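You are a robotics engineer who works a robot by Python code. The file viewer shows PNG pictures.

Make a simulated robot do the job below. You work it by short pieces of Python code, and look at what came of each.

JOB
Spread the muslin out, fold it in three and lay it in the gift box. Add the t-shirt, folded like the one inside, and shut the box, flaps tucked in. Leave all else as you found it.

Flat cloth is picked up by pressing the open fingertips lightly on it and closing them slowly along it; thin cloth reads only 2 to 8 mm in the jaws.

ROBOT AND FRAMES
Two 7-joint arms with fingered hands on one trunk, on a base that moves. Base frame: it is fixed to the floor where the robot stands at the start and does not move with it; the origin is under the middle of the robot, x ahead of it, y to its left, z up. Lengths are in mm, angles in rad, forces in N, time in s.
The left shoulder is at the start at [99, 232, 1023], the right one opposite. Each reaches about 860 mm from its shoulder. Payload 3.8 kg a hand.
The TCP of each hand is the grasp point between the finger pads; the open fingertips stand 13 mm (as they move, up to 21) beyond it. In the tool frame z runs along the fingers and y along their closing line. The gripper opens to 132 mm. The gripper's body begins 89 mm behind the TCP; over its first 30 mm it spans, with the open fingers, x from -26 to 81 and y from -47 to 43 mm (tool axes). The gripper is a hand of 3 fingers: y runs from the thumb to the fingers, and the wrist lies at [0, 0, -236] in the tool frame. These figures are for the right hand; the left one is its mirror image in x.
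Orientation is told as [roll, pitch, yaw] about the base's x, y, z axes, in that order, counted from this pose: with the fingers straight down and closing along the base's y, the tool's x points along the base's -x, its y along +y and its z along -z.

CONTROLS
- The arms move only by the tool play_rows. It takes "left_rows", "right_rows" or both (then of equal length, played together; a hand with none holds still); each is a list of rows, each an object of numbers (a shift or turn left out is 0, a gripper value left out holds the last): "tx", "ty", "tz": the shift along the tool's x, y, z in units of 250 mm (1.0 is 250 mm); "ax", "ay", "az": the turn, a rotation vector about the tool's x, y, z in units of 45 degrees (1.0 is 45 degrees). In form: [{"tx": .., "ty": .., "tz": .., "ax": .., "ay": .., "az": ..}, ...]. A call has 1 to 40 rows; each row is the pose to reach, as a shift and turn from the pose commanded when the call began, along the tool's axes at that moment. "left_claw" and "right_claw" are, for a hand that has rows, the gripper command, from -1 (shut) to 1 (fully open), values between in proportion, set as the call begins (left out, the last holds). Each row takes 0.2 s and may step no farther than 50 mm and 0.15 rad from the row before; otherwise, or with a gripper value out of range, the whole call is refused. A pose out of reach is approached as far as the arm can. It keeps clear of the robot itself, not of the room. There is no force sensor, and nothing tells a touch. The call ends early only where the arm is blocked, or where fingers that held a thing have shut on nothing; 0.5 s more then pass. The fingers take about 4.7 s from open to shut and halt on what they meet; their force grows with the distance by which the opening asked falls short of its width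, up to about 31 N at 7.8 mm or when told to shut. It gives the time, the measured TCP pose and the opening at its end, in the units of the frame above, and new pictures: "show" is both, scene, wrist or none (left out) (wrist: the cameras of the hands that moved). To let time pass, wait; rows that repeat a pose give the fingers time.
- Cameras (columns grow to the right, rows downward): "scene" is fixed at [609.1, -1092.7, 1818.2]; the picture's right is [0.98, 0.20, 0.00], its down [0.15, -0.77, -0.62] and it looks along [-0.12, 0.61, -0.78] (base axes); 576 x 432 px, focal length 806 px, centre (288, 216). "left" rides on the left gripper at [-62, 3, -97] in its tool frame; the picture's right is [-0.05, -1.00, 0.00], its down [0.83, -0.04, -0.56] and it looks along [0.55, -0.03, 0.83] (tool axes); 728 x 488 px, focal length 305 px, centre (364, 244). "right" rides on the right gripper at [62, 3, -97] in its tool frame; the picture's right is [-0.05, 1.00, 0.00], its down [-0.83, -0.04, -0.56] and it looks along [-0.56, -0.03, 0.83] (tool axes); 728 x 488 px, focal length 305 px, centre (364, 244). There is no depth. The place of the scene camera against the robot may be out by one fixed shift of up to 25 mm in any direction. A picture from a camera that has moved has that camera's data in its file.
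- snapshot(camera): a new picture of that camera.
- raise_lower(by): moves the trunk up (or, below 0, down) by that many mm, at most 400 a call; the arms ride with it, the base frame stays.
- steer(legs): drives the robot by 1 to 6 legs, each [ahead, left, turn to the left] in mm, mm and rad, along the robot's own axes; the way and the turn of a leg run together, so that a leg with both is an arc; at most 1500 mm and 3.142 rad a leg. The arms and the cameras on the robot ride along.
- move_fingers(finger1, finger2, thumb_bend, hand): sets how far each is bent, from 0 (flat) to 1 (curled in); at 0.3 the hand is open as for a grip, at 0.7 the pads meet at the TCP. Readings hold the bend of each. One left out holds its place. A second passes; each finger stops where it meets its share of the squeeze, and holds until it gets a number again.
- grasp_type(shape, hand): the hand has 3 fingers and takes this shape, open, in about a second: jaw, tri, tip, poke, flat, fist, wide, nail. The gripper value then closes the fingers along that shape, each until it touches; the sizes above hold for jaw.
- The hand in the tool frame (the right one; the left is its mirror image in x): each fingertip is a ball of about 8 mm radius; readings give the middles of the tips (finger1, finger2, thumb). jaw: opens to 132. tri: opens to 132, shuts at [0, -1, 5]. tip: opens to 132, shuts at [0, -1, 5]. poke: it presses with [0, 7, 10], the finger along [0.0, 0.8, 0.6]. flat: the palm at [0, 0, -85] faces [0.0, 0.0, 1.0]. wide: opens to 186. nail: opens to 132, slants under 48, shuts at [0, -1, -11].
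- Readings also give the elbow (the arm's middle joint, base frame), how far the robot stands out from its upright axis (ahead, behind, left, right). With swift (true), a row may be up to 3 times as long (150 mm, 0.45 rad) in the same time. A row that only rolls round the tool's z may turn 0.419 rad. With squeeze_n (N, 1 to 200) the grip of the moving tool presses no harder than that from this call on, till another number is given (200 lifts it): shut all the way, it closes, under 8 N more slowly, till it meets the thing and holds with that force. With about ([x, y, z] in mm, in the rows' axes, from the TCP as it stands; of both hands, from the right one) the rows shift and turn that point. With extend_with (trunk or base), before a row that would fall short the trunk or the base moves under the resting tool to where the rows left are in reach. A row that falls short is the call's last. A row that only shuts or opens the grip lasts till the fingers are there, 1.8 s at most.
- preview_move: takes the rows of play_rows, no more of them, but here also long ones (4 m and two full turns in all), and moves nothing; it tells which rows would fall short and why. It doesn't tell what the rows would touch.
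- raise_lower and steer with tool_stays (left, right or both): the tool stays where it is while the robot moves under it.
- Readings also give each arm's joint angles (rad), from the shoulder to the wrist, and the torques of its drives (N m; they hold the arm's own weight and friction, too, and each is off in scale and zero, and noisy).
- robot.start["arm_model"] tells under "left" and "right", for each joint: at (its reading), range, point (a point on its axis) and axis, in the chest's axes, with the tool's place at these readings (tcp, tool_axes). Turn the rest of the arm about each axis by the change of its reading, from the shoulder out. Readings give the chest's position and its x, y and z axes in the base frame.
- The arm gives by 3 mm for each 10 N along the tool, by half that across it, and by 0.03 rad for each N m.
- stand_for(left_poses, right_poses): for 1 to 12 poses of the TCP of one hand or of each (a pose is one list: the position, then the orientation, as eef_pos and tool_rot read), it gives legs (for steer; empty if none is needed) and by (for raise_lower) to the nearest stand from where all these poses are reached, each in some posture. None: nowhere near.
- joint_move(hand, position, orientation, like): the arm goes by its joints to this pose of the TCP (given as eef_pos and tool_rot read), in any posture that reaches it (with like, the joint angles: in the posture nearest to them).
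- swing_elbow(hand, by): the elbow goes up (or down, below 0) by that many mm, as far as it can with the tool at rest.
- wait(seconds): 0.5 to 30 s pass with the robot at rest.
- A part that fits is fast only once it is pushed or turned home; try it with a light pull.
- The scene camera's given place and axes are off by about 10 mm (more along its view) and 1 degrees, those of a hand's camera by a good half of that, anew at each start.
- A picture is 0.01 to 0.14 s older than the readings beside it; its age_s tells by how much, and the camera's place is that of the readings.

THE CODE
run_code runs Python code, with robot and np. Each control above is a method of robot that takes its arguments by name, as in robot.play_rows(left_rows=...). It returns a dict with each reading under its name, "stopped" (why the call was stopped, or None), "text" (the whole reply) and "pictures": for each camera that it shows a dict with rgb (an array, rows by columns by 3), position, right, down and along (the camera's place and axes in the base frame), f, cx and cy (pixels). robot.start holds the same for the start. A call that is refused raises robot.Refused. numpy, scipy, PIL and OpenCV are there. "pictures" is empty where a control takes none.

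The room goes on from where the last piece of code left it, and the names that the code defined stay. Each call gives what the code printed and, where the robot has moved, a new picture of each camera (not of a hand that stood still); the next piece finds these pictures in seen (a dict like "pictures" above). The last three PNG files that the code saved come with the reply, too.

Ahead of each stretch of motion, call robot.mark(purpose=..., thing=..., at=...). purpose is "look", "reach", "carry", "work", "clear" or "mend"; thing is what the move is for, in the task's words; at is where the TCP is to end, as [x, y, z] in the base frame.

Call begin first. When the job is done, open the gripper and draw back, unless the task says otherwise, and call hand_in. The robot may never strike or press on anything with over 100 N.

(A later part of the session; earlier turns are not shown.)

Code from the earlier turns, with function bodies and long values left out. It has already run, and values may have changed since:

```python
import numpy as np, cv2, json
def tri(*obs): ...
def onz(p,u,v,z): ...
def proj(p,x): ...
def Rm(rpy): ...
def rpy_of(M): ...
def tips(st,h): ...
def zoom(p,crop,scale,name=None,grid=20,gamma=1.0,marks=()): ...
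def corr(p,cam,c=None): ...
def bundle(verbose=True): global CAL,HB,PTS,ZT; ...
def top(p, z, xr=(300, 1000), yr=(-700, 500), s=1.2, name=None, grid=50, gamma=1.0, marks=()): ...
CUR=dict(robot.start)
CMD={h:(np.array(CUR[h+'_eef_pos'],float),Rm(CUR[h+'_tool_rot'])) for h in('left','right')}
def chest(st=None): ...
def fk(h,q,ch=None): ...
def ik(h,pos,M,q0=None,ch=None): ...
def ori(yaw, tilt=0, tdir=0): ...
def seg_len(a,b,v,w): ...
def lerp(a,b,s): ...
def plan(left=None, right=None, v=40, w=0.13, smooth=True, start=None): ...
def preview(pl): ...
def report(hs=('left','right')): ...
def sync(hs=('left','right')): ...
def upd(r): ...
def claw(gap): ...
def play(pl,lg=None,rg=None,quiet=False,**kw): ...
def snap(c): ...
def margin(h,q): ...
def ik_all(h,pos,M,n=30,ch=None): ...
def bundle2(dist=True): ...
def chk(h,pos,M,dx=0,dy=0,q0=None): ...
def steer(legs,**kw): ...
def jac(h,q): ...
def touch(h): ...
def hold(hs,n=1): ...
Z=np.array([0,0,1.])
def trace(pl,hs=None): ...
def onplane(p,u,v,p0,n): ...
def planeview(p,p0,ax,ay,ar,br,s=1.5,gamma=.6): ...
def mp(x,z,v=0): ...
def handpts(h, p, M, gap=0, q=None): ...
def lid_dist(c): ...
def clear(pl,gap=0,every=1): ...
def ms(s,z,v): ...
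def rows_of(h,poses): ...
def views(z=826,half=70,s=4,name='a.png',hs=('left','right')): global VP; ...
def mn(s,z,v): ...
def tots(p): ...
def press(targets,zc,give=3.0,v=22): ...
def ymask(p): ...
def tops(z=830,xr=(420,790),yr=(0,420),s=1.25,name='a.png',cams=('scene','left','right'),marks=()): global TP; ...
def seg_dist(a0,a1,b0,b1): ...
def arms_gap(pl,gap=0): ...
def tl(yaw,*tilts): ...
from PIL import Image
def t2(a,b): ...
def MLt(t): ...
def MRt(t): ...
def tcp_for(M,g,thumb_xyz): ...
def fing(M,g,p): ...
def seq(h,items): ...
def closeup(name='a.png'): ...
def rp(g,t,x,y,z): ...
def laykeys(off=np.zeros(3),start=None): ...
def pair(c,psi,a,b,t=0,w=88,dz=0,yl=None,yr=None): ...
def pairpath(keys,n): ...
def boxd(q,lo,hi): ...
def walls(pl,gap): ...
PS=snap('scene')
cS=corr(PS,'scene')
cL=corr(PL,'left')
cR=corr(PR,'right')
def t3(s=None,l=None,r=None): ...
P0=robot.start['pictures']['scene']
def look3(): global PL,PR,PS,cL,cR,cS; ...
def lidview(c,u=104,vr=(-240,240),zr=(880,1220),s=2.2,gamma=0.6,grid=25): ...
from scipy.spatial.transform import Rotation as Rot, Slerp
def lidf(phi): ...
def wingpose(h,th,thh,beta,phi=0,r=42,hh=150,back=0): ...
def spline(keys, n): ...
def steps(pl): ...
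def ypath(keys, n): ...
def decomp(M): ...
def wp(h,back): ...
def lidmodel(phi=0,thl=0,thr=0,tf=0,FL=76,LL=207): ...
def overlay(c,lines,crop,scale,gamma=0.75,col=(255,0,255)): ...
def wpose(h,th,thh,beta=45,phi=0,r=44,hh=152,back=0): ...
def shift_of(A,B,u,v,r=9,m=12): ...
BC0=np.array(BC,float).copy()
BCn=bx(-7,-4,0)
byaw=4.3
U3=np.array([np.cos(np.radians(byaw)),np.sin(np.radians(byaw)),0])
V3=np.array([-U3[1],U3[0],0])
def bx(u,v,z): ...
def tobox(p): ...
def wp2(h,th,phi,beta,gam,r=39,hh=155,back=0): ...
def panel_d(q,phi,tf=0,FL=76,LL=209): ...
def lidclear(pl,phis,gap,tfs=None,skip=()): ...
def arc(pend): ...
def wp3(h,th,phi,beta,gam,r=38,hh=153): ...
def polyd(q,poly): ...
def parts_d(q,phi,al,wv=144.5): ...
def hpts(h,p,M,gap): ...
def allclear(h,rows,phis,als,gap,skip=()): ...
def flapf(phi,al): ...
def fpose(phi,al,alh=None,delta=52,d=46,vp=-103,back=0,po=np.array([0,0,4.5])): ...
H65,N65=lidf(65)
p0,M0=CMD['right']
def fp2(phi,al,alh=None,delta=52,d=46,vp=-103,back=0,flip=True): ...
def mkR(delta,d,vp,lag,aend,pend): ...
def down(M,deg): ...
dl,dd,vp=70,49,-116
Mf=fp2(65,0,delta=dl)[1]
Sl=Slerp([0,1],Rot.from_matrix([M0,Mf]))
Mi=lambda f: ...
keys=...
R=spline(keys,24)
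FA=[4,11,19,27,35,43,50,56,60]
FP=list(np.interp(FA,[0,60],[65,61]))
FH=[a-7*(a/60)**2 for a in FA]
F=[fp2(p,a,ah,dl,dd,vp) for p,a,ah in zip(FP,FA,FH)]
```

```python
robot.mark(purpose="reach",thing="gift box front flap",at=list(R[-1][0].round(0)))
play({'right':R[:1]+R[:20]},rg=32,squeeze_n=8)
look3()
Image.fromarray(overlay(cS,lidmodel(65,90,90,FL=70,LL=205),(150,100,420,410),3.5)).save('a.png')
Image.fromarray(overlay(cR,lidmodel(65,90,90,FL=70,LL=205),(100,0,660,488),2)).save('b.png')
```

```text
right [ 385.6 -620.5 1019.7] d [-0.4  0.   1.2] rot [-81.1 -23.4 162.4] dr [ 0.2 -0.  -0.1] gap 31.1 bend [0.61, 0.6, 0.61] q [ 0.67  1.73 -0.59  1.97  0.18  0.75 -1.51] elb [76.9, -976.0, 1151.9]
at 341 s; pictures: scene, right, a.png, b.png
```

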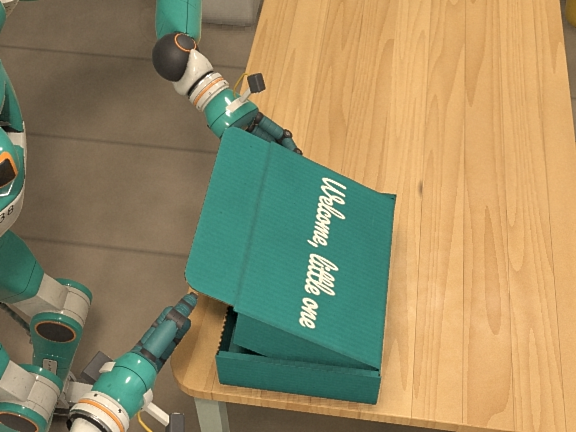

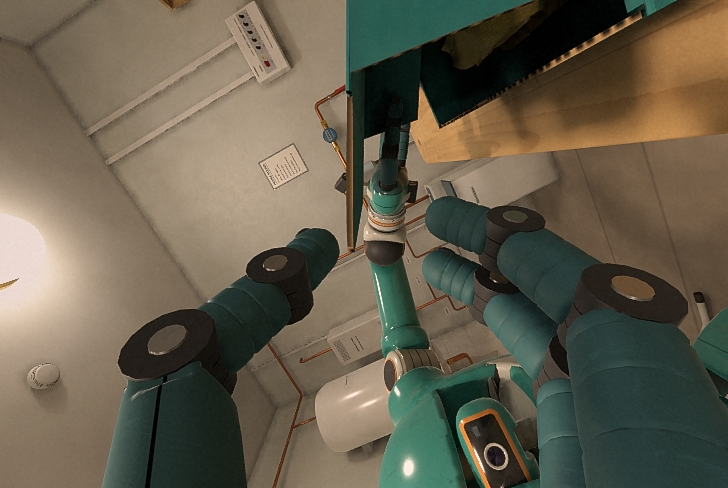

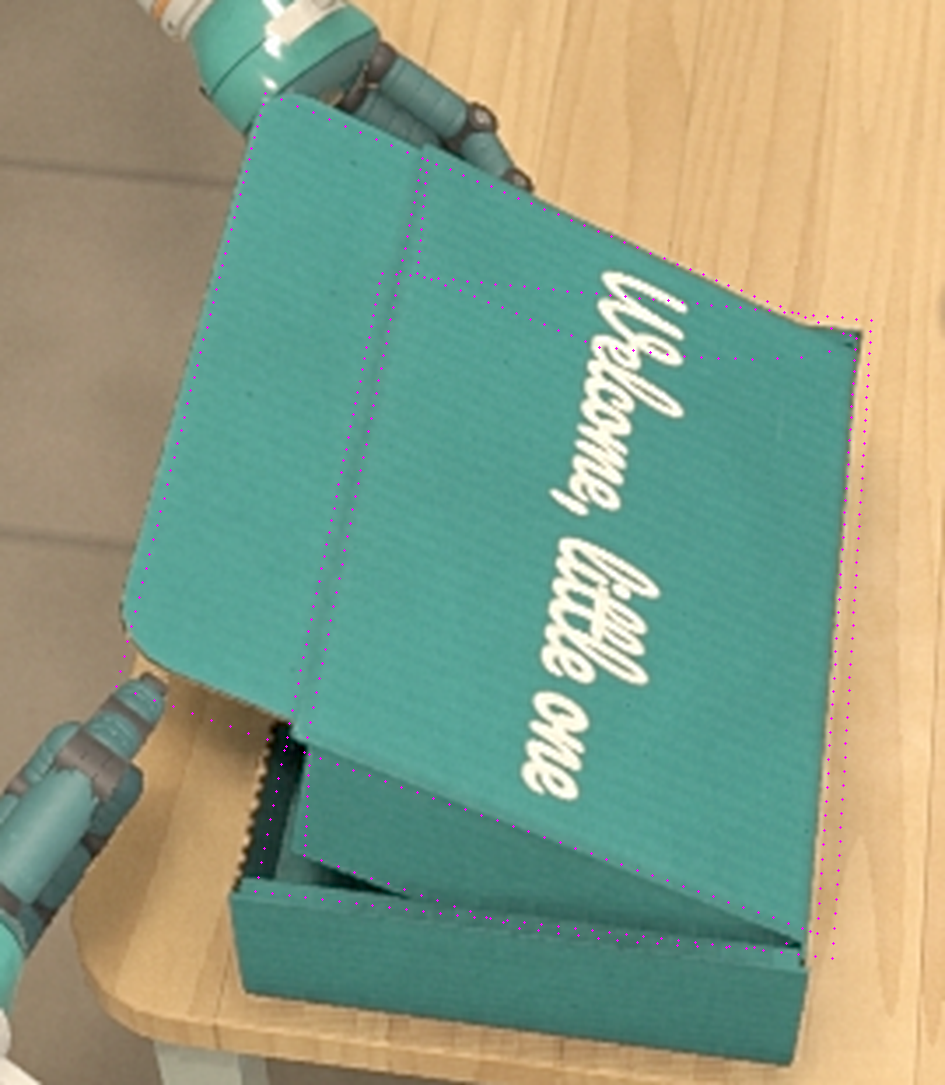

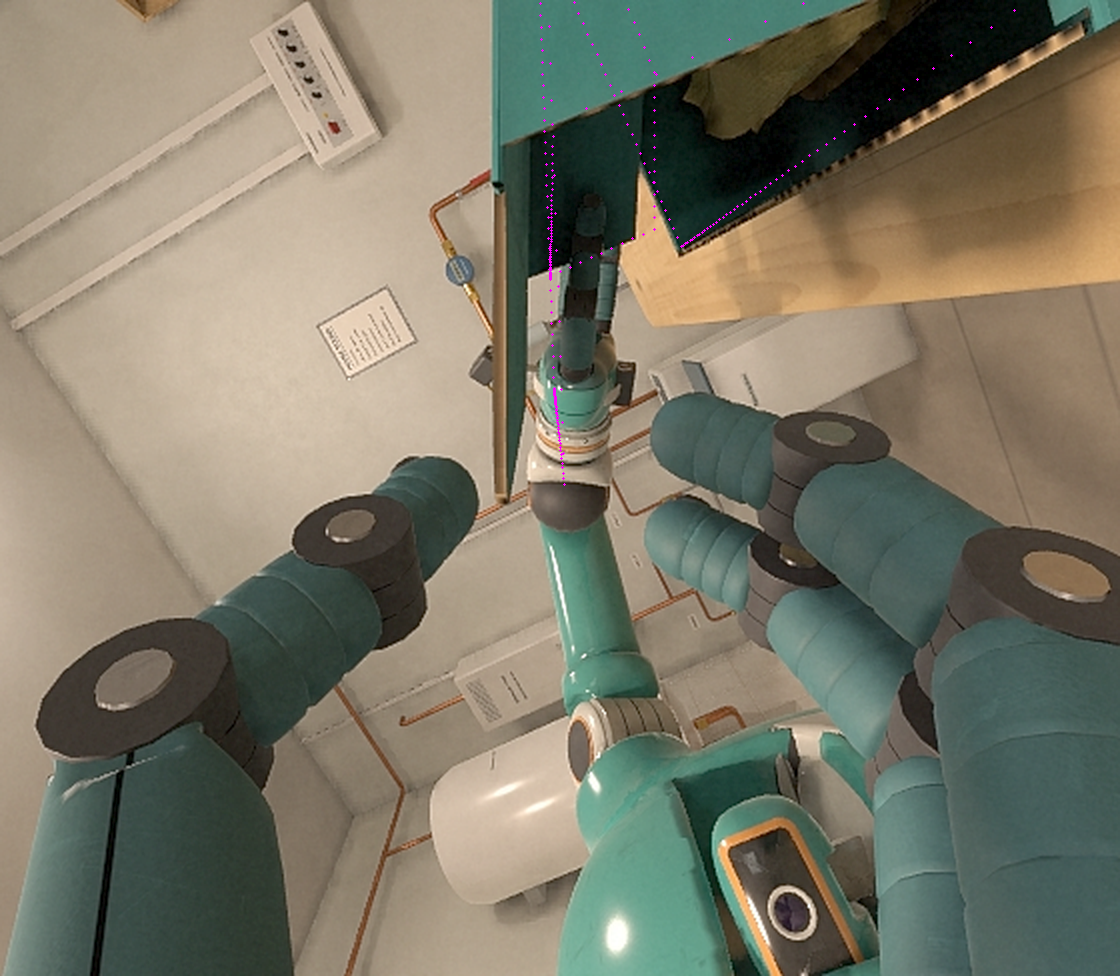

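```python
def boxfit(verbose=True):
    # shift of the right wall's corners against the first picture
    A=[];B=[]
    for n,(u,v),z in (('NR bot',(231,379),825),('FR bot',(389,398),825)):
        du,dv,s=shift_of(P0['rgb'],PS['rgb'],u,v,r=8,m=22); a=onz(cS,u,v,z); b=onz(cS,u+du,v+dv,z); A.append(a);B.append(b)
        if verbose: print(n,du,dv,s,(b-a).round(1))
    da=np.arctan2(*(B[1]-B[0])[[1,0]])-np.arctan2(*(A[1]-A[0])[[1,0]])
    Rz=Rot.from_rotvec([0,0,da]).as_matrix(); c=(B[0]+B[1])/2+Rz@(np.array([BC0[0],BC0[1],825])-(A[0]+A[1])/2)
    if verbose: print('centre',c.round(1),'moved',(c[:2]-BC0[:2]).round(1),'yaw',round(3.8+np.degrees(da),2))
    return c,3.8+np.degrees(da)
def setbox(c,yaw):
    global BCn,byaw,U3,V3
    BCn=np.array([c[0],c[1],0]); byaw=yaw; U3=np.array([np.cos(np.radians(yaw)),np.sin(np.radians(yaw)),0]); V3=np.array([-U3[1],U3[0],0])
print('before',BCn,byaw)
setbox(*boxfit())
print('crease R',t3((234,310),None,(349,93)),'NR',t3((217,354),None,(654,12)),'flap tip',t3((186,277),None,(351,250)),'wing corner',t3((234,344),None,None) if False else '')
print('left pinch',np.round([tobox(q) for q in tips(CUR,'left')],0).tolist())
Image.fromarray(overlay(cS,lidmodel(62,90,90,FL=70,LL=205),(150,100,420,410),3.5)).save('a.png')
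Image.fromarray(overlay(cR,lidmodel(62,90,90,FL=70,LL=205),(250,0,728,300),2.5)).save('b.png')
Image.fromarray(overlay(cL,lidmodel(62,90,90,FL=70,LL=205),(150,0,728,420),2)).save('c.png')
```

```text
before [ 520.08048532 -440.85512318    0.        ] 4.3
NR bot -11.75 3.5 0.97 [-14.4  -8.4   0. ]
FR bot -11.5 5.0 0.98 [-14.3 -10.4   0. ]
centre [ 513.8 -445.7  825. ] moved [-13.   -9.3] yaw 3.27
crease R (array([ -79., -142., 1003.]), [0.8, 0.8]) NR (array([-107., -146.,  896.]), [1.1, 1.1]) flap tip (array([-139., -125., 1036.]), [1.2, 1.2]) wing corner 
left pinch [[-40.0, 151.0, 943.0], [-53.0, 152.0, 922.0], [-56.0, 134.0, 941.0]]
at 341 s; pictures: a.png, b.png, c.png
```

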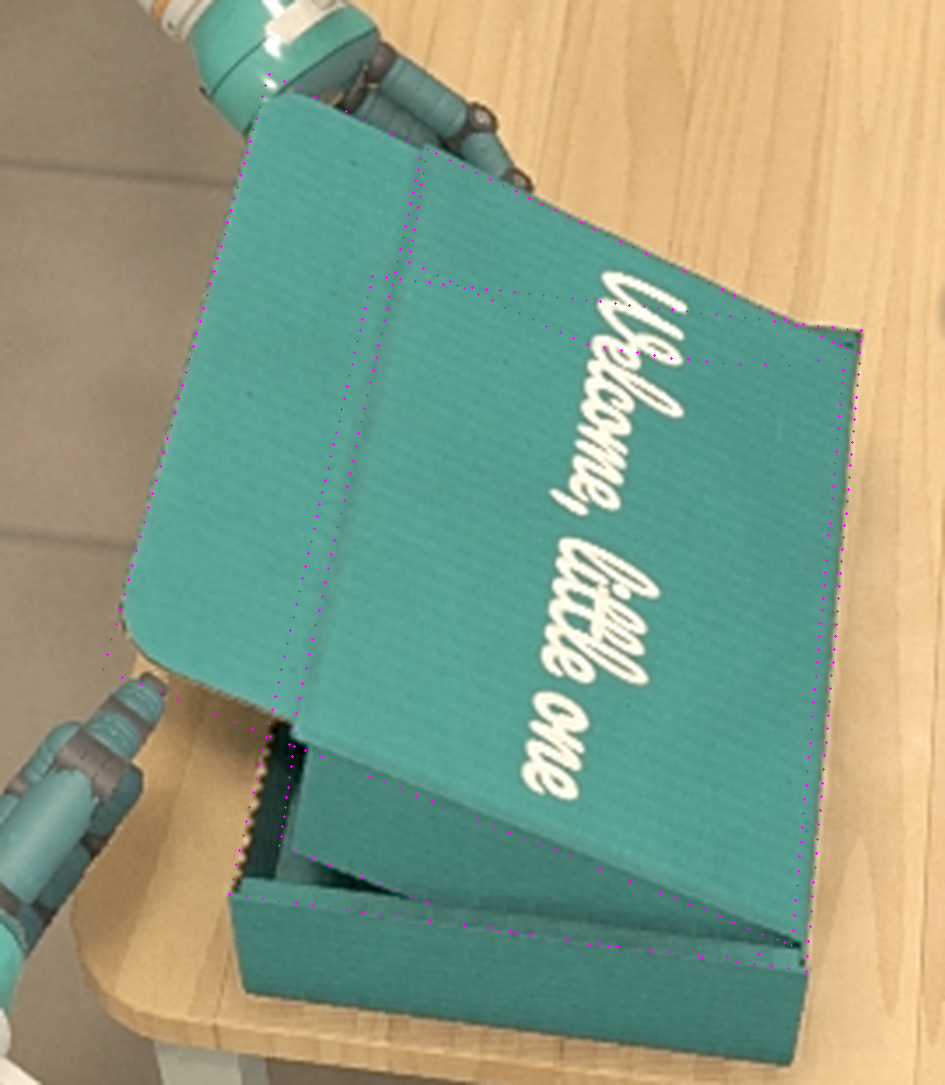

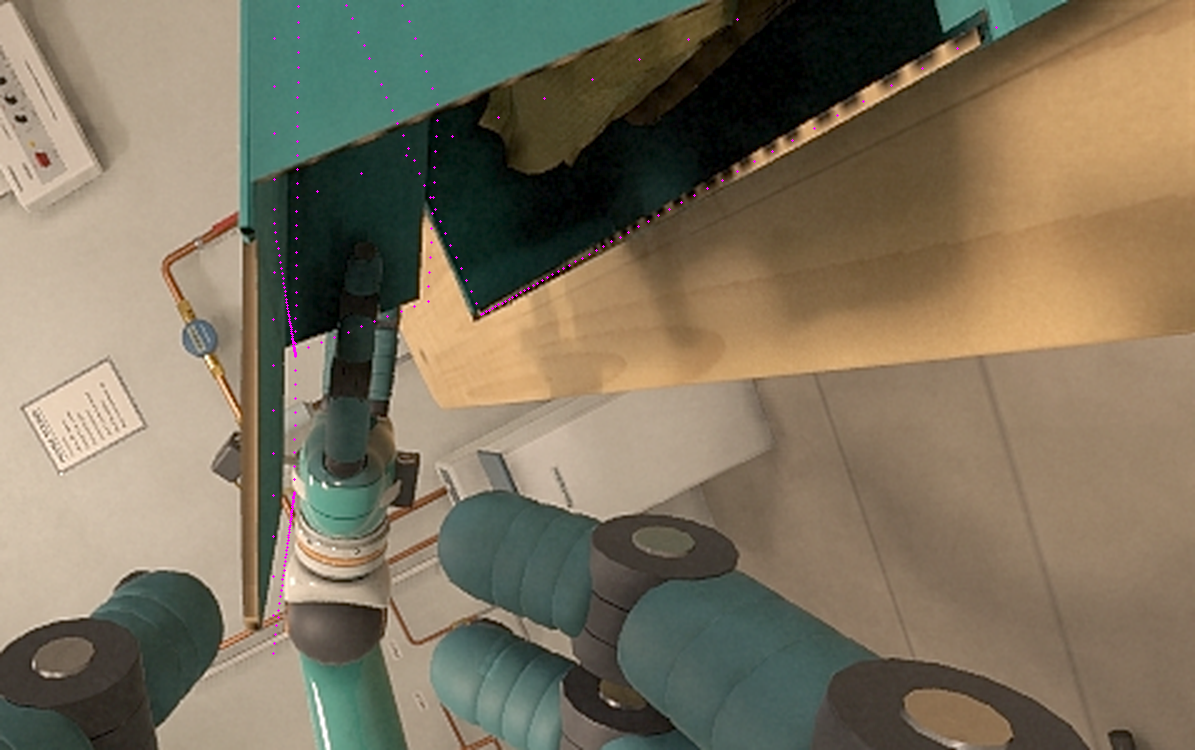

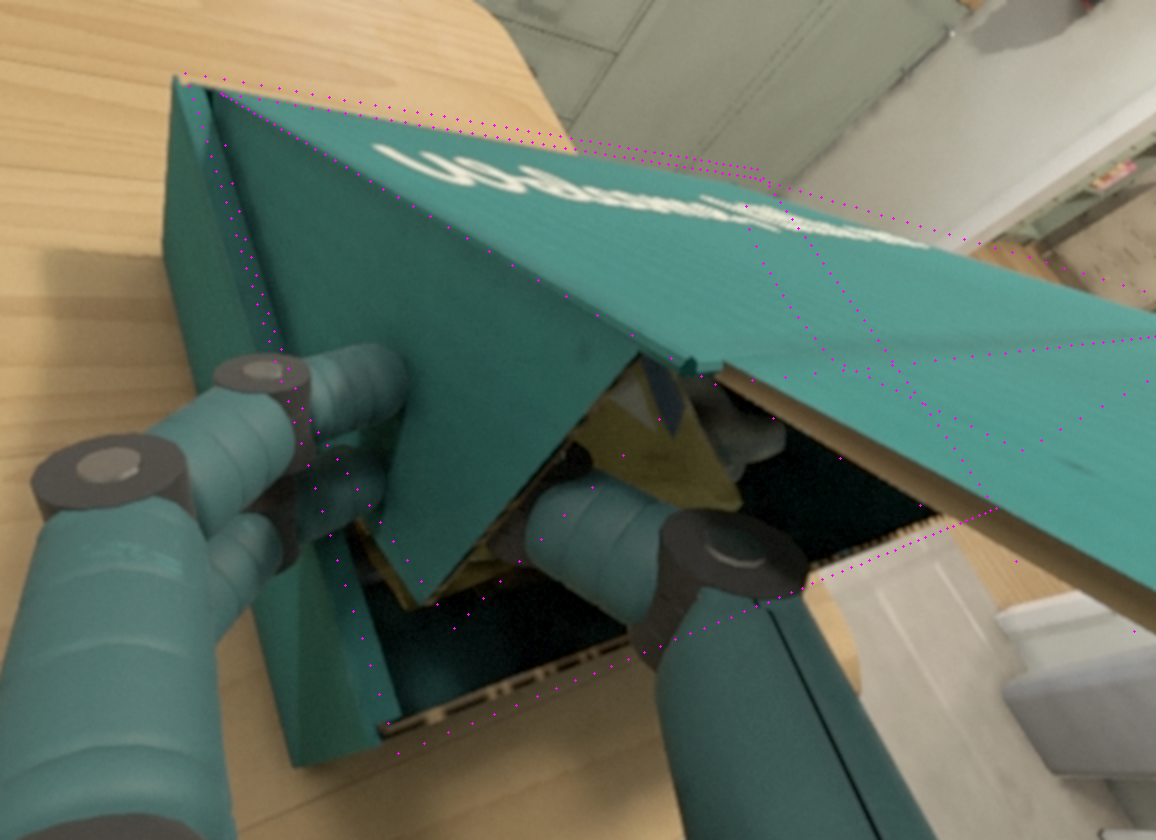

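```python
PHI=61.0; vp=-113
rows=[fp2(PHI+0.6*(b>40),0,None,dl,dd,vp,b) for b in (50,36,20,6,0)]
steps({'right':rows}); allclear('right',rows,PHI,0,30)
play({'right':rows},rg=22,quiet=True)
play({'right':rows[-1:]*5},rg=0,squeeze_n=8)
look3()
T=np.array(CUR['right_fingertips']); print(T.tolist(),np.round([tobox(q) for q in tips(CUR,'right')],0).tolist())
Image.fromarray(overlay(cS,lidmodel(PHI,90,90,FL=70,LL=205),(120,100,420,432),3)).save('a.png')
```

```text
right max step 16.0 0.062
right {'lid': (35.3, 4, 0), 'flap': (13.5, 4, 5), 'wing': (43.4, 3, 0), 'wall': (75.5, 4, 2), 'table': (142.2, 4, 2)}
right [ 397.4 -569.  1027.1] d [-0.3  0.8  0.2] rot [-79.2 -26.8 160.7] dr [-0.2 -0.2  0.1] gap 0.0 bend [0.7, 0.7, 0.69] q [ 0.9   1.64 -0.71  2.04  0.02  0.57 -1.25] elb [105.1, -968.0, 1134.1]
[[12.0, 6.5, 4.7], [-11.7, 7.0, 4.9], [0.2, -9.1, 4.2]] [[-115.0, -116.0, 1015.0], [-135.0, -108.0, 1025.0], [-117.0, -113.0, 1034.0]]
at 344 s; pictures: scene, right, a.png
```

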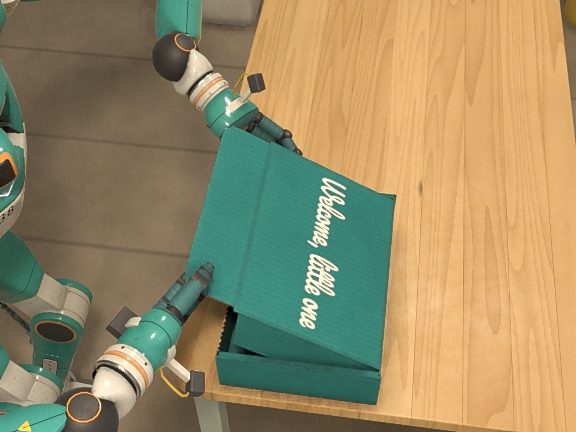

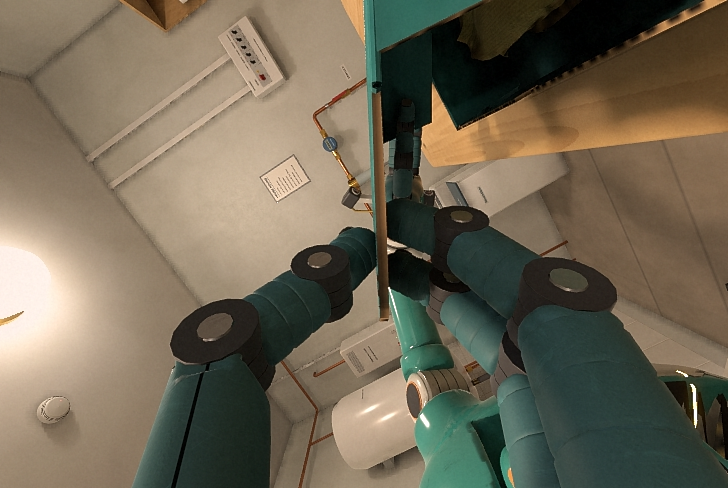

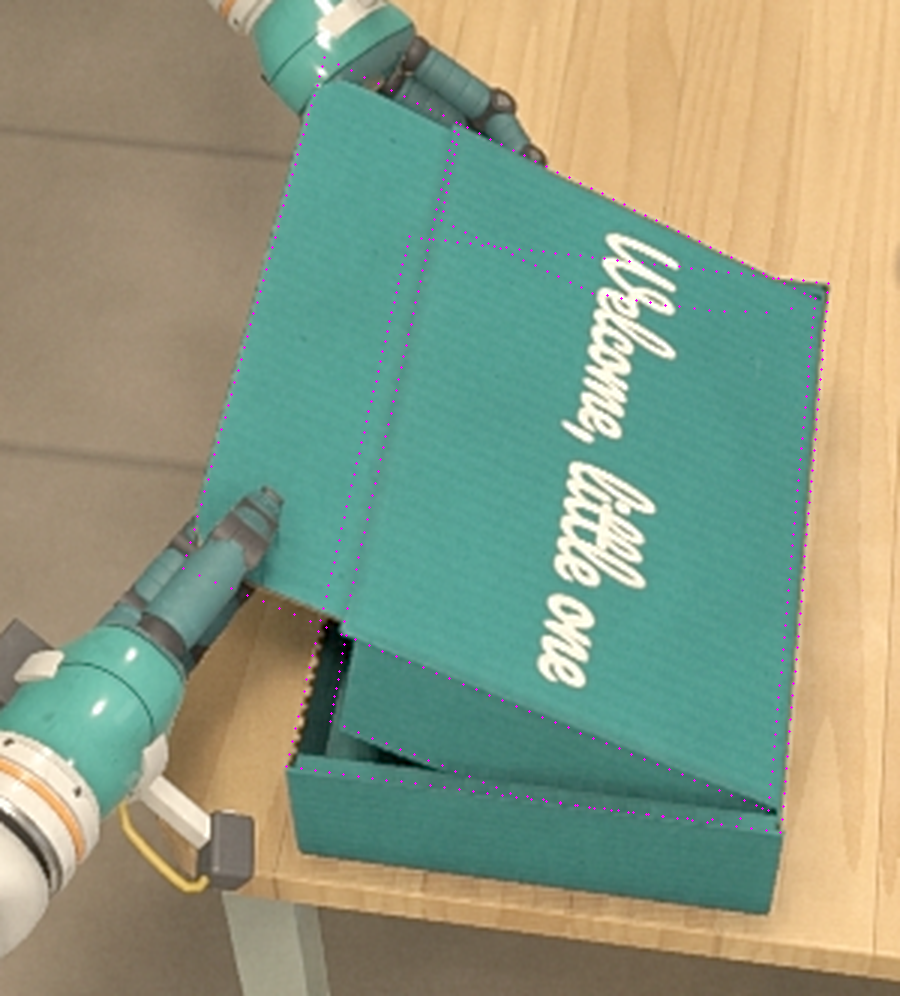

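```python
FOUT=[(0,-136),(45,-136),(60,-131),(68,-121),(70,-110),(70,110),(68,121),(60,131),(45,136),(0,136)]
def Lgrip(phi,al,d=47,e=41,v=25,up=0,hov=0):
    C,f,g=flapf(phi,al); H,N=lidf(phi)
    Pf=C+d*f-9.5*g+v*V3; Pt=C-e*H-(9.5+hov)*N+v*V3
    y=Pf-Pt; sep=np.linalg.norm(y); y/=sep; z=np.cross(V3,y); z=z if z[2]<0 else -z
    return (Pf+Pt)/2-(4.5+up)*z, np.column_stack([np.cross(y,z),y,z]), sep-16.3
for ph,a in ((62,60),(64,80),(66,95),(67,107),(73,107)):
    p,M,g=Lgrip(ph,a); print(ph,a,tobox(p).round(0),np.round(decomp(M),0),round(g,1))
pl0,Ml0=CMD['left']; H61,N61=lidf(61)
pg,Mg,gg=Lgrip(62,60,up=22)
Sl=Slerp([0,1],Rot.from_matrix([Ml0,Mg])); Ml=lambda f: Sl([f]).as_matrix()[0]
print(np.degrees(Rot.from_matrix(Ml0.T@Mg).magnitude()))
keys=[(0,pl0,Ml0),(3,pl0+1*V3,Ml0),(7,pl0+46*H61+7*V3+4*N61,Ml0),(11,pl0+58*H61+72*V3,Ml(0.2)),(16,bx(-90,200,1035),Ml(0.5)),(21,bx(-86,110,1050),Ml(0.82)),(26,pg,Mg)]
RL=spline(keys,26)
FA=[4,11,19,27,35,43,50,56,60]; FP=list(np.interp(FA,[0,60],[61,62])); FH=[a-5*(a/60)**2 for a in FA]
F=[fp2(p,a,ah,dl,dd,vp) for p,a,ah in zip(FP,FA,FH)]
RR=[CMD['right']]*12+F+F[-1:]*5; als=[0]*12+FA+[60]*5; phs=[61]*12+FP+[62]*5
pl={'left':RL,'right':RR}; steps(pl)
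allclear('left',RL[5:],phs[5:],als[5:],[32]*6+[66]*15); allclear('right',F,FP,FA,4); allclear('right',F[-1:],62,60,18); arms_gap(pl,40)
r=preview(pl); trace({'left':RL})
```

```text
62 60 [-83.  25. 990.] [93.  4.  3.] 69.5
64 80 [-82.  25. 976.] [93. 17.  3.] 63.4
66 95 [-80.  25. 966.] [93. 27.  3.] 57.3
67 107 [-77.  25. 960.] [93. 35.  3.] 51.5
73 107 [-82.  25. 941.] [93. 41.  3.] 51.5
111.4732507374379
left max step 23.0 0.125
right max step 7.6 0.136
left {'lid': (17.2, 20, 10), 'flap': (14.4, 6, 29), 'wing': (3.9, 0, 0), 'wall': (22.6, 0, 0), 'table': (99.7, 0, 1)}
right {'lid': (30.1, 4, 0), 'flap': (-0.5, 8, 5), 'wing': (5.0, 8, 23), 'wall': (8.4, 8, 7), 'table': (62.9, 8, 19)}
right {'lid': (33.5, 0, 0), 'flap': (6.5, 0, 5), 'wing': (2.4, 0, 23), 'wall': (5.6, 0, 7), 'table': (62.9, 0, 19)}
hand gap (109, 25, 1, 10) forearm axes 489 {'left': array([ 1.88,  0.48, -0.87,  1.41, -1.74,  1.95,  1.28]), 'right': array([ 0.5 ,  1.16, -0.35,  1.87, -0.15,  0.74, -2.31])}
{'left': 26, 'right': 26} every row is in reach
left fingertips at the last pose, as now bent (base frame): [[409.0, -415.0, 1006.0], [407.0, -439.0, 1006.0], [430.0, -425.0, 1010.0]]
right fingertips at the last pose, as now bent (base frame): [[412.0, -568.0, 973.0], [391.0, -561.0, 962.0], [394.0, -566.0, 982.0]]
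left 0 [ 450. -313.  941.] e0 [ 1.26  1.22 -1.05  2.31 -2.84  0.87  0.05] elb [ 158.   69. 1064.] wr [ 263. -210. 1042.]
left 4 [ 431. -311.  948.] e0 [ 1.25  1.26 -1.04  2.38 -2.84  0.91  0.07] elb [ 151.   75. 1069.] wr [ 244. -208. 1050.]
left 8 [ 399. -276.  964.] e1 [ 0.7   0.51 -0.11  2.49 -2.66  1.56 -0.73] elb [ 91. -51. 849.] wr [ 212. -195. 1082.]
left 12 [ 400. -246.  992.] e0 [ 0.97  0.57 -0.13  2.45 -2.59  1.99 -0.26] elb [169. -51. 904.] wr [ 227. -211. 1150.]
left 16 [ 415. -259. 1040.] e0 [ 1.5   0.91 -0.53  2.17 -2.06  1.99  0.56] elb [ 238.  -11. 1077.] wr [ 285. -259. 1237.]
left 20 [ 422. -341. 1050.] e0 [ 1.84  0.74 -0.82  1.76 -1.77  1.99  1.05] elb [ 281.  -93. 1148.] wr [ 356. -352. 1277.]
left 24 [ 427. -409. 1024.] e0 [ 1.89  0.53 -0.87  1.47 -1.74  1.97  1.24] elb [ 295. -160. 1140.] wr [ 401. -413. 1259.]
left 25 [ 428. -426. 1012.] e0 [ 1.88  0.48 -0.87  1.41 -1.74  1.95  1.28] elb [ 296. -175. 1134.] wr [ 412. -427. 1248.]
at 344 s; pictures: scene
```

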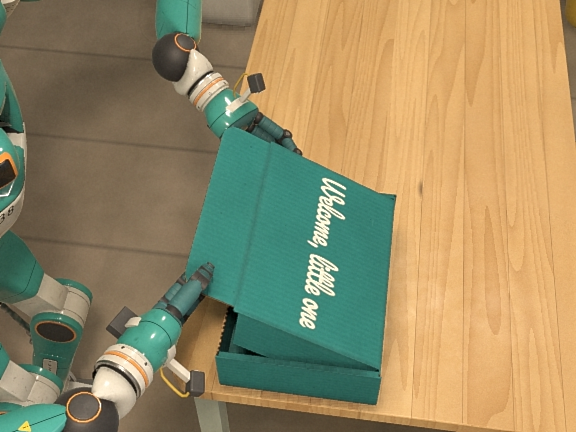

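```python
y0,l0,d0=decomp(Ml0); yg,lg_,dg=decomp(Mg); print(y0,l0,d0)
kl=[(0,pl0,y0,l0,d0),(3,pl0+1*V3,y0,l0,d0),(7,pl0+43*H61+8*V3+6*N61,y0-6,l0+1,d0-10),(11,pl0+48*H61+74*V3+2*N61,y0-4,50,d0-20),(16,bx(-72,205,1032),y0+30,28,-52),(21,bx(-80,112,1050),y0+72,12,-35),(26,pg,yg,lg_,dg)]
RL=ypath(kl,26)
pl={'left':RL,'right':RR}; steps(pl)
allclear('left',RL[5:],phs[5:],als[5:],[32]*6+[69]*15)
r=preview(pl); trace({'left':RL})
```

```text
-6.364684812347068 64.54390861945046 -28.935979272804467
left max step 24.3 0.173
right max step 7.6 0.136
left {'lid': (18.0, 20, 10), 'flap': (18.8, 20, 0), 'wing': (2.6, 0, 0), 'wall': (19.4, 0, 0), 'table': (95.5, 0, 1)}
{'left': 26, 'right': 26} every row is in reach
left fingertips at the last pose, as now bent (base frame): [[409.0, -415.0, 1006.0], [407.0, -439.0, 1006.0], [430.0, -425.0, 1010.0]]
right fingertips at the last pose, as now bent (base frame): [[412.0, -568.0, 973.0], [391.0, -561.0, 962.0], [394.0, -566.0, 982.0]]
left 0 [ 450. -313.  941.] e0 [ 1.26  1.22 -1.05  2.31 -2.84  0.87  0.05] elb [ 158.   69. 1064.] wr [ 263. -210. 1042.]
left 4 [ 431. -311.  947.] e0 [ 1.23  1.3  -1.03  2.36 -2.84  0.76  0.06] elb [ 140.   84. 1075.] wr [ 251. -192. 1045.]
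left 8 [ 405. -274.  959.] e0 [ 1.4   1.56 -1.17  2.35 -2.35  0.45 -0.18] elb [  98.  108. 1150.] wr [ 257. -136. 1082.]
left 12 [ 412. -243.  986.] e0 [ 1.66  1.56 -1.19  2.13 -1.42  0.76 -0.68] elb [ 110.   97. 1183.] wr [ 316. -119. 1163.]
left 16 [ 430. -253. 1038.] e0 [ 1.96  1.34 -1.24  1.88 -1.31  1.25 -0.06] elb [ 175.   48. 1214.] wr [ 368. -177. 1253.]
left 20 [ 428. -338. 1050.] e0 [ 2.18  0.98 -1.36  1.69 -1.32  1.47  0.73] elb [ 241.  -51. 1249.] wr [ 387. -310. 1281.]
left 24 [ 428. -409. 1024.] e0 [ 2.24  0.7  -1.45  1.47 -1.28  1.53  1.17] elb [ 271. -140. 1250.] wr [ 407. -406. 1260.]
left 25 [ 428. -426. 1012.] e0 [ 2.24  0.63 -1.47  1.41 -1.28  1.52  1.25] elb [ 276. -160. 1244.] wr [ 412. -427. 1248.]
at 344 s; pictures: scene
```

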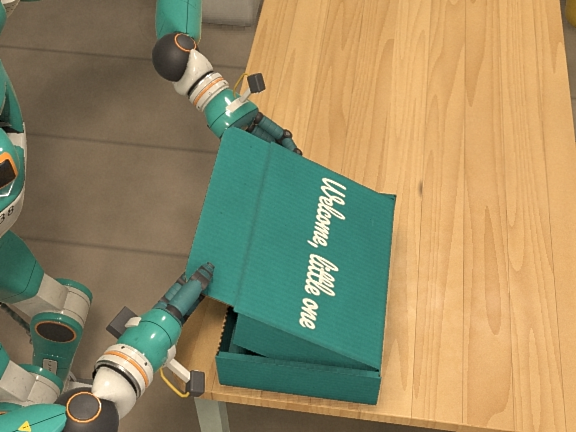

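```python
kl=[(0,pl0,y0,l0,d0),(3,pl0+1*V3,y0,l0,d0),(7,pl0+43*H61+8*V3+6*N61,y0-6,l0+1,d0-10),(11,pl0+48*H61+74*V3+2*N61,y0-4,50,d0-20),(17,bx(-72,205,1032),y0+30,28,-52),(23,bx(-80,112,1050),y0+72,12,-35),(28,pg,yg,lg_,dg)]
RL=ypath(kl,28); steps({'left':RL})
robot.mark(purpose="clear",thing="gift box side flaps",at=list(RL[11][0].round(0)))
play({'left':RL[:1]+RL[:12]},lg=32)
look3(); setbox(*boxfit())
Image.fromarray(overlay(cS,lidmodel(PHI,90,90,FL=70,LL=205),(120,100,420,432),3)).save('a.png')
```

```text
left max step 22.6 0.142
left [ 404.5 -241.7  968.5] d [-0.3  0.4  0.2] rot [-35.5 -32.6   2.4] dr [ 0.  -0.2 -0.1] gap 32.2 bend [0.6, 0.6, 0.6] q [ 1.49  1.6  -1.13  2.2  -1.53  0.61 -0.78] elb [93.0, 107.1, 1171.0]
NR bot -12.0 4.25 0.98 [-14.5  -9.6   0. ]
FR bot -11.75 5.5 0.98 [-14.5 -11.2   0. ]
centre [ 513.4 -446.7  825. ] moved [-13.4 -10.3] yaw 3.38
at 348 s; pictures: scene, left, a.png
```

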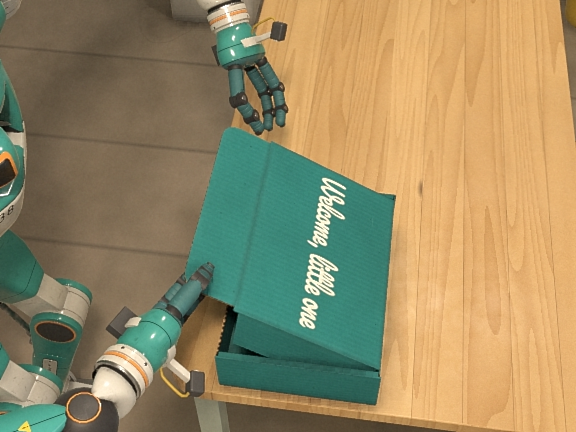

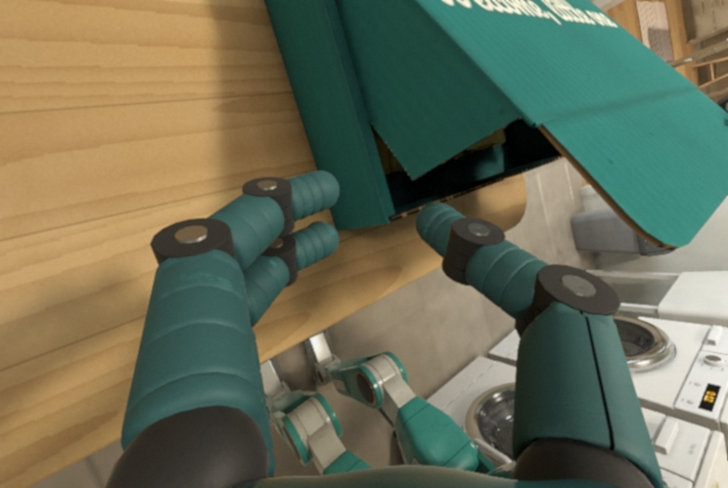

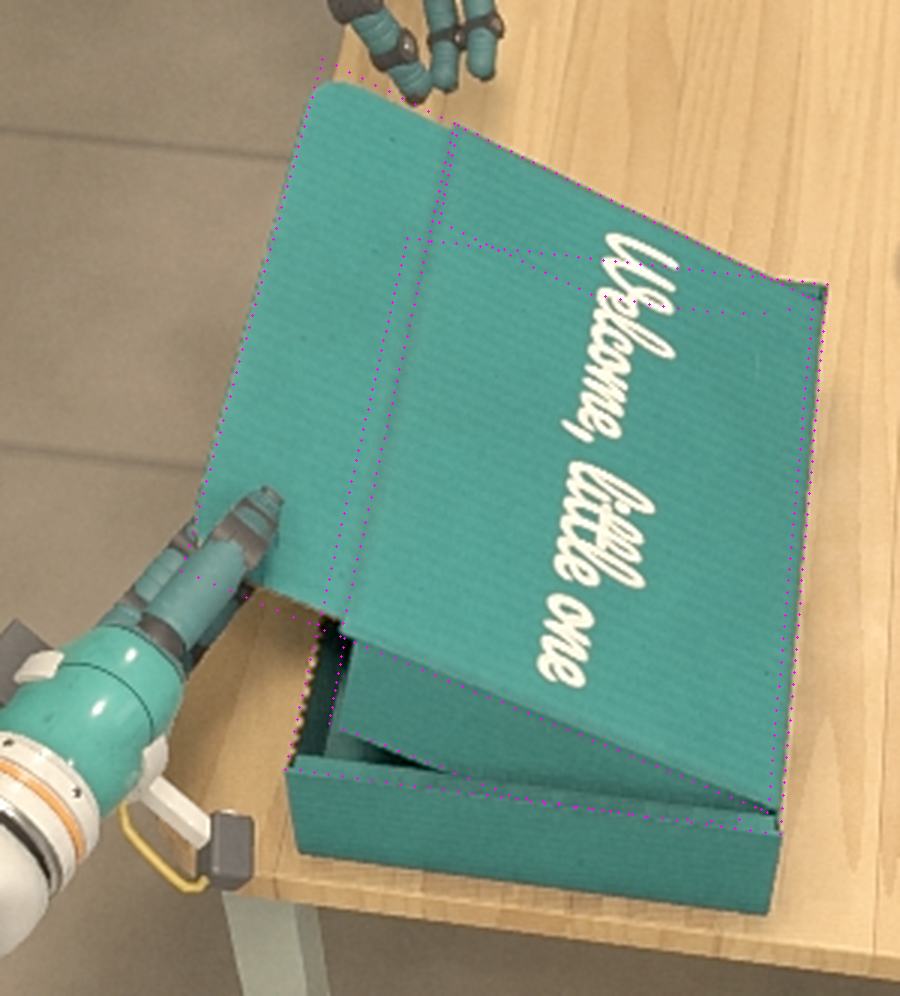

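```python
base=fp2(61,0,None,dl,dd,vp); dp=CMD['right'][0]-base[0]
F=[(q+dp,M) for q,M in (fp2(p,a,ah,dl,dd,vp) for p,a,ah in zip(FP,FA,FH))]
pl={'left':RL[12:],'right':F+F[-1:]*7}; steps(pl); print(dp)
robot.mark(purpose="work",thing="gift box front flap",at=list(F[-1][0].round(0)))
play(pl,lg=69)
look3(); setbox(*boxfit())
Image.fromarray(overlay(cS,lidmodel(62,90,90,60,FL=70,LL=205),(120,100,420,432),3)).save('a.png')
Image.fromarray(overlay(cR,lidmodel(62,90,90,60,FL=70,LL=205),(150,0,728,400),2)).save('b.png')
```

```text
left max step 21.7 0.142
right max step 7.6 0.136
[0.2001241  1.23650003 0.        ]
left [ 427.7 -425.3 1011.4] d [-0.4  0.3 -0.4] rot [-4.2 -0.1 93.2] dr [ 0.1 -0.2 -0.1] gap 68.8 bend [0.49, 0.49, 0.49] q [ 2.2   0.63 -1.41  1.42 -1.33  1.56  1.27] elb [278.8, -158.0, 1234.1]
right [ 397.  -569.6  972.8] d [-0.3  0.2  0.2] rot [-99.6  24.7 161.2] dr [-0.1  0.6 -0.1] gap 0.0 bend [0.66, 0.73, 0.7] q [ 0.5   1.17 -0.36  1.87 -0.14  0.74 -2.31] elb [81.1, -944.8, 976.3]
NR bot 5.25 4.0 0.98 [ 8.5 -4.4  0. ]
FR bot 6.25 -4.0 0.99 [7.5 7.6 0. ]
centre [ 526.4 -435.7  825. ] moved [-0.4  0.7] yaw 6.98
at 352 s; pictures: scene, right, left, a.png, b.png
```

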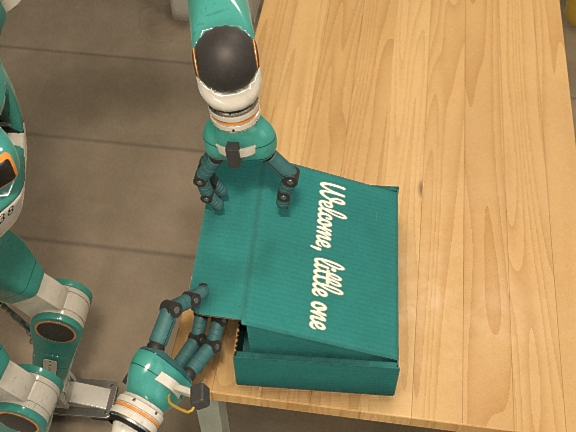

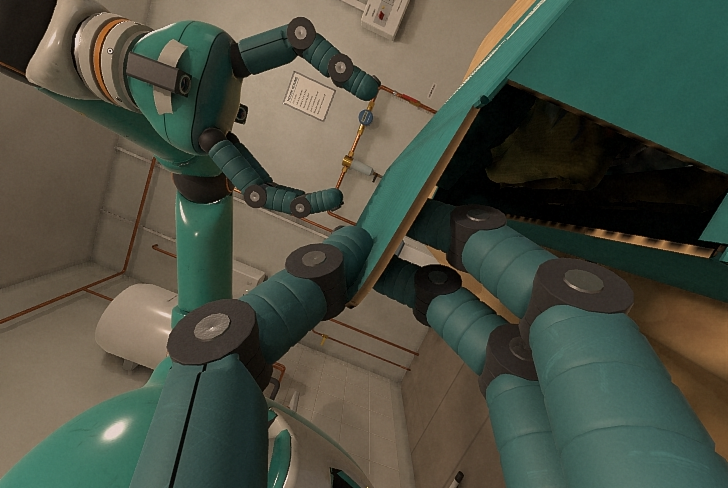

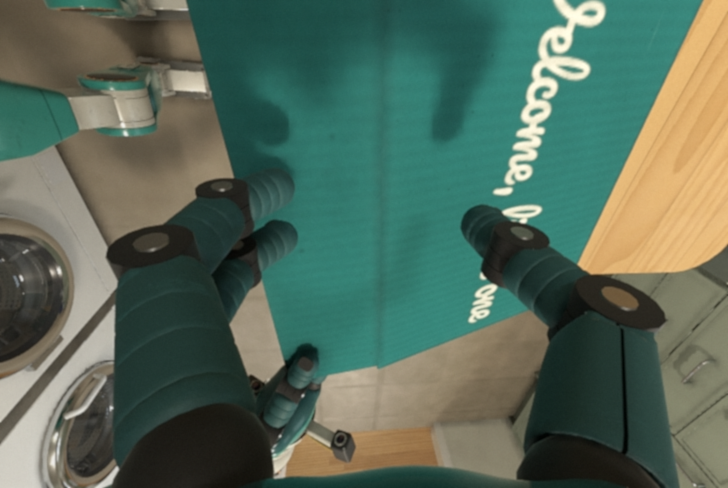

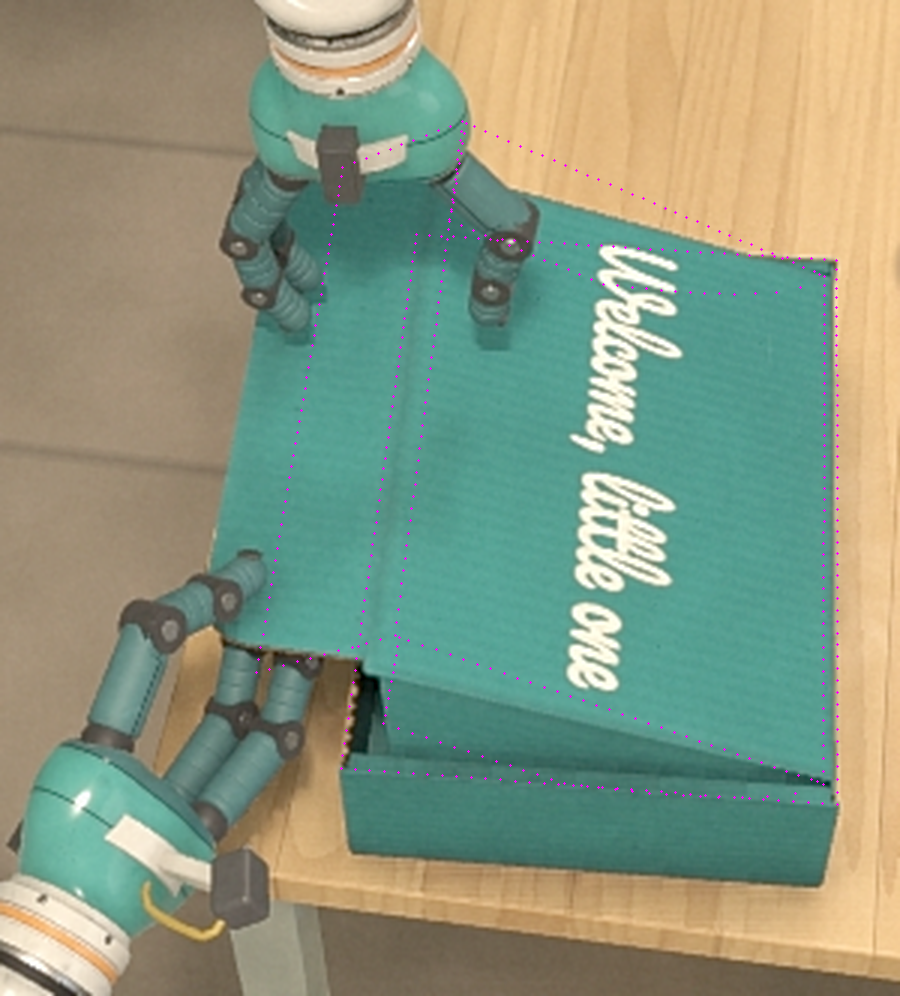

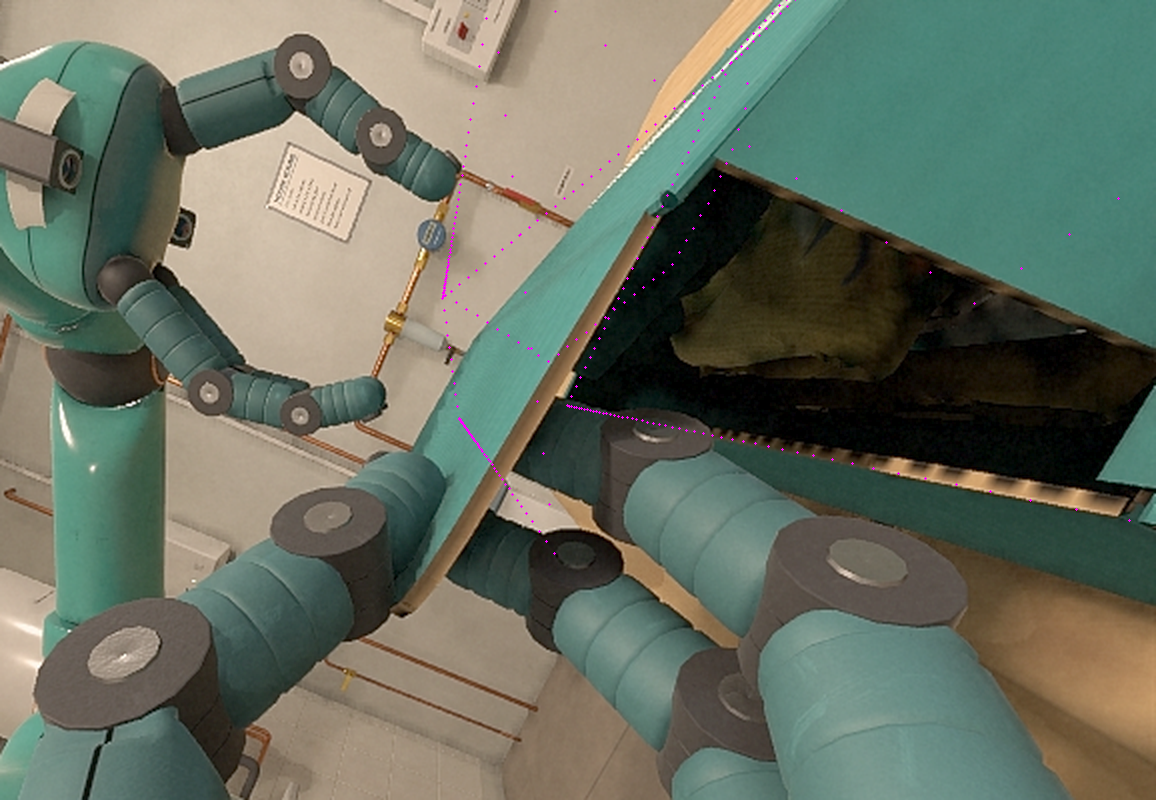

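```python
print('crease R',t3((241,320),(379,367),(483,101)))
print('NR',t3((234,355),None,(716,254)))
for h in ('left','right'): print(h,np.round([tobox(q) for q in tips(CUR,h)],0).tolist())
print('shoulders',[tobox(np.array(CUR['chest position'])+np.array(CUR['chest axes'])[1]*s*232).round(0) for s in (1,-1)])
Image.fromarray(overlay(cS,lidmodel(72,90,90,20,FL=70,LL=205),(150,100,420,432),3)).save('a.png')
Image.fromarray(overlay(cR,lidmodel(72,90,90,20,FL=70,LL=205),(150,0,728,400),2)).save('b.png')
Image.fromarray(overlay(cL,lidmodel(72,90,90,20,FL=70,LL=205),(150,0,728,488),1.6)).save('c.png')
```

```text
crease R (array([ -93., -139.,  969.]), [2.0, 0.7, 1.4])
NR (array([-105., -153.,  904.]), [0.3, 0.3])
left [[-137.0, 37.0, 1004.0], [-140.0, 13.0, 1003.0], [-54.0, 20.0, 1011.0]]
right [[-126.0, -115.0, 968.0], [-152.0, -109.0, 967.0], [-148.0, -112.0, 984.0]]
shoulders [array([-566.,  310., 1120.]), array([-597., -153., 1120.])]
at 352 s; pictures: a.png, b.png, c.png
```

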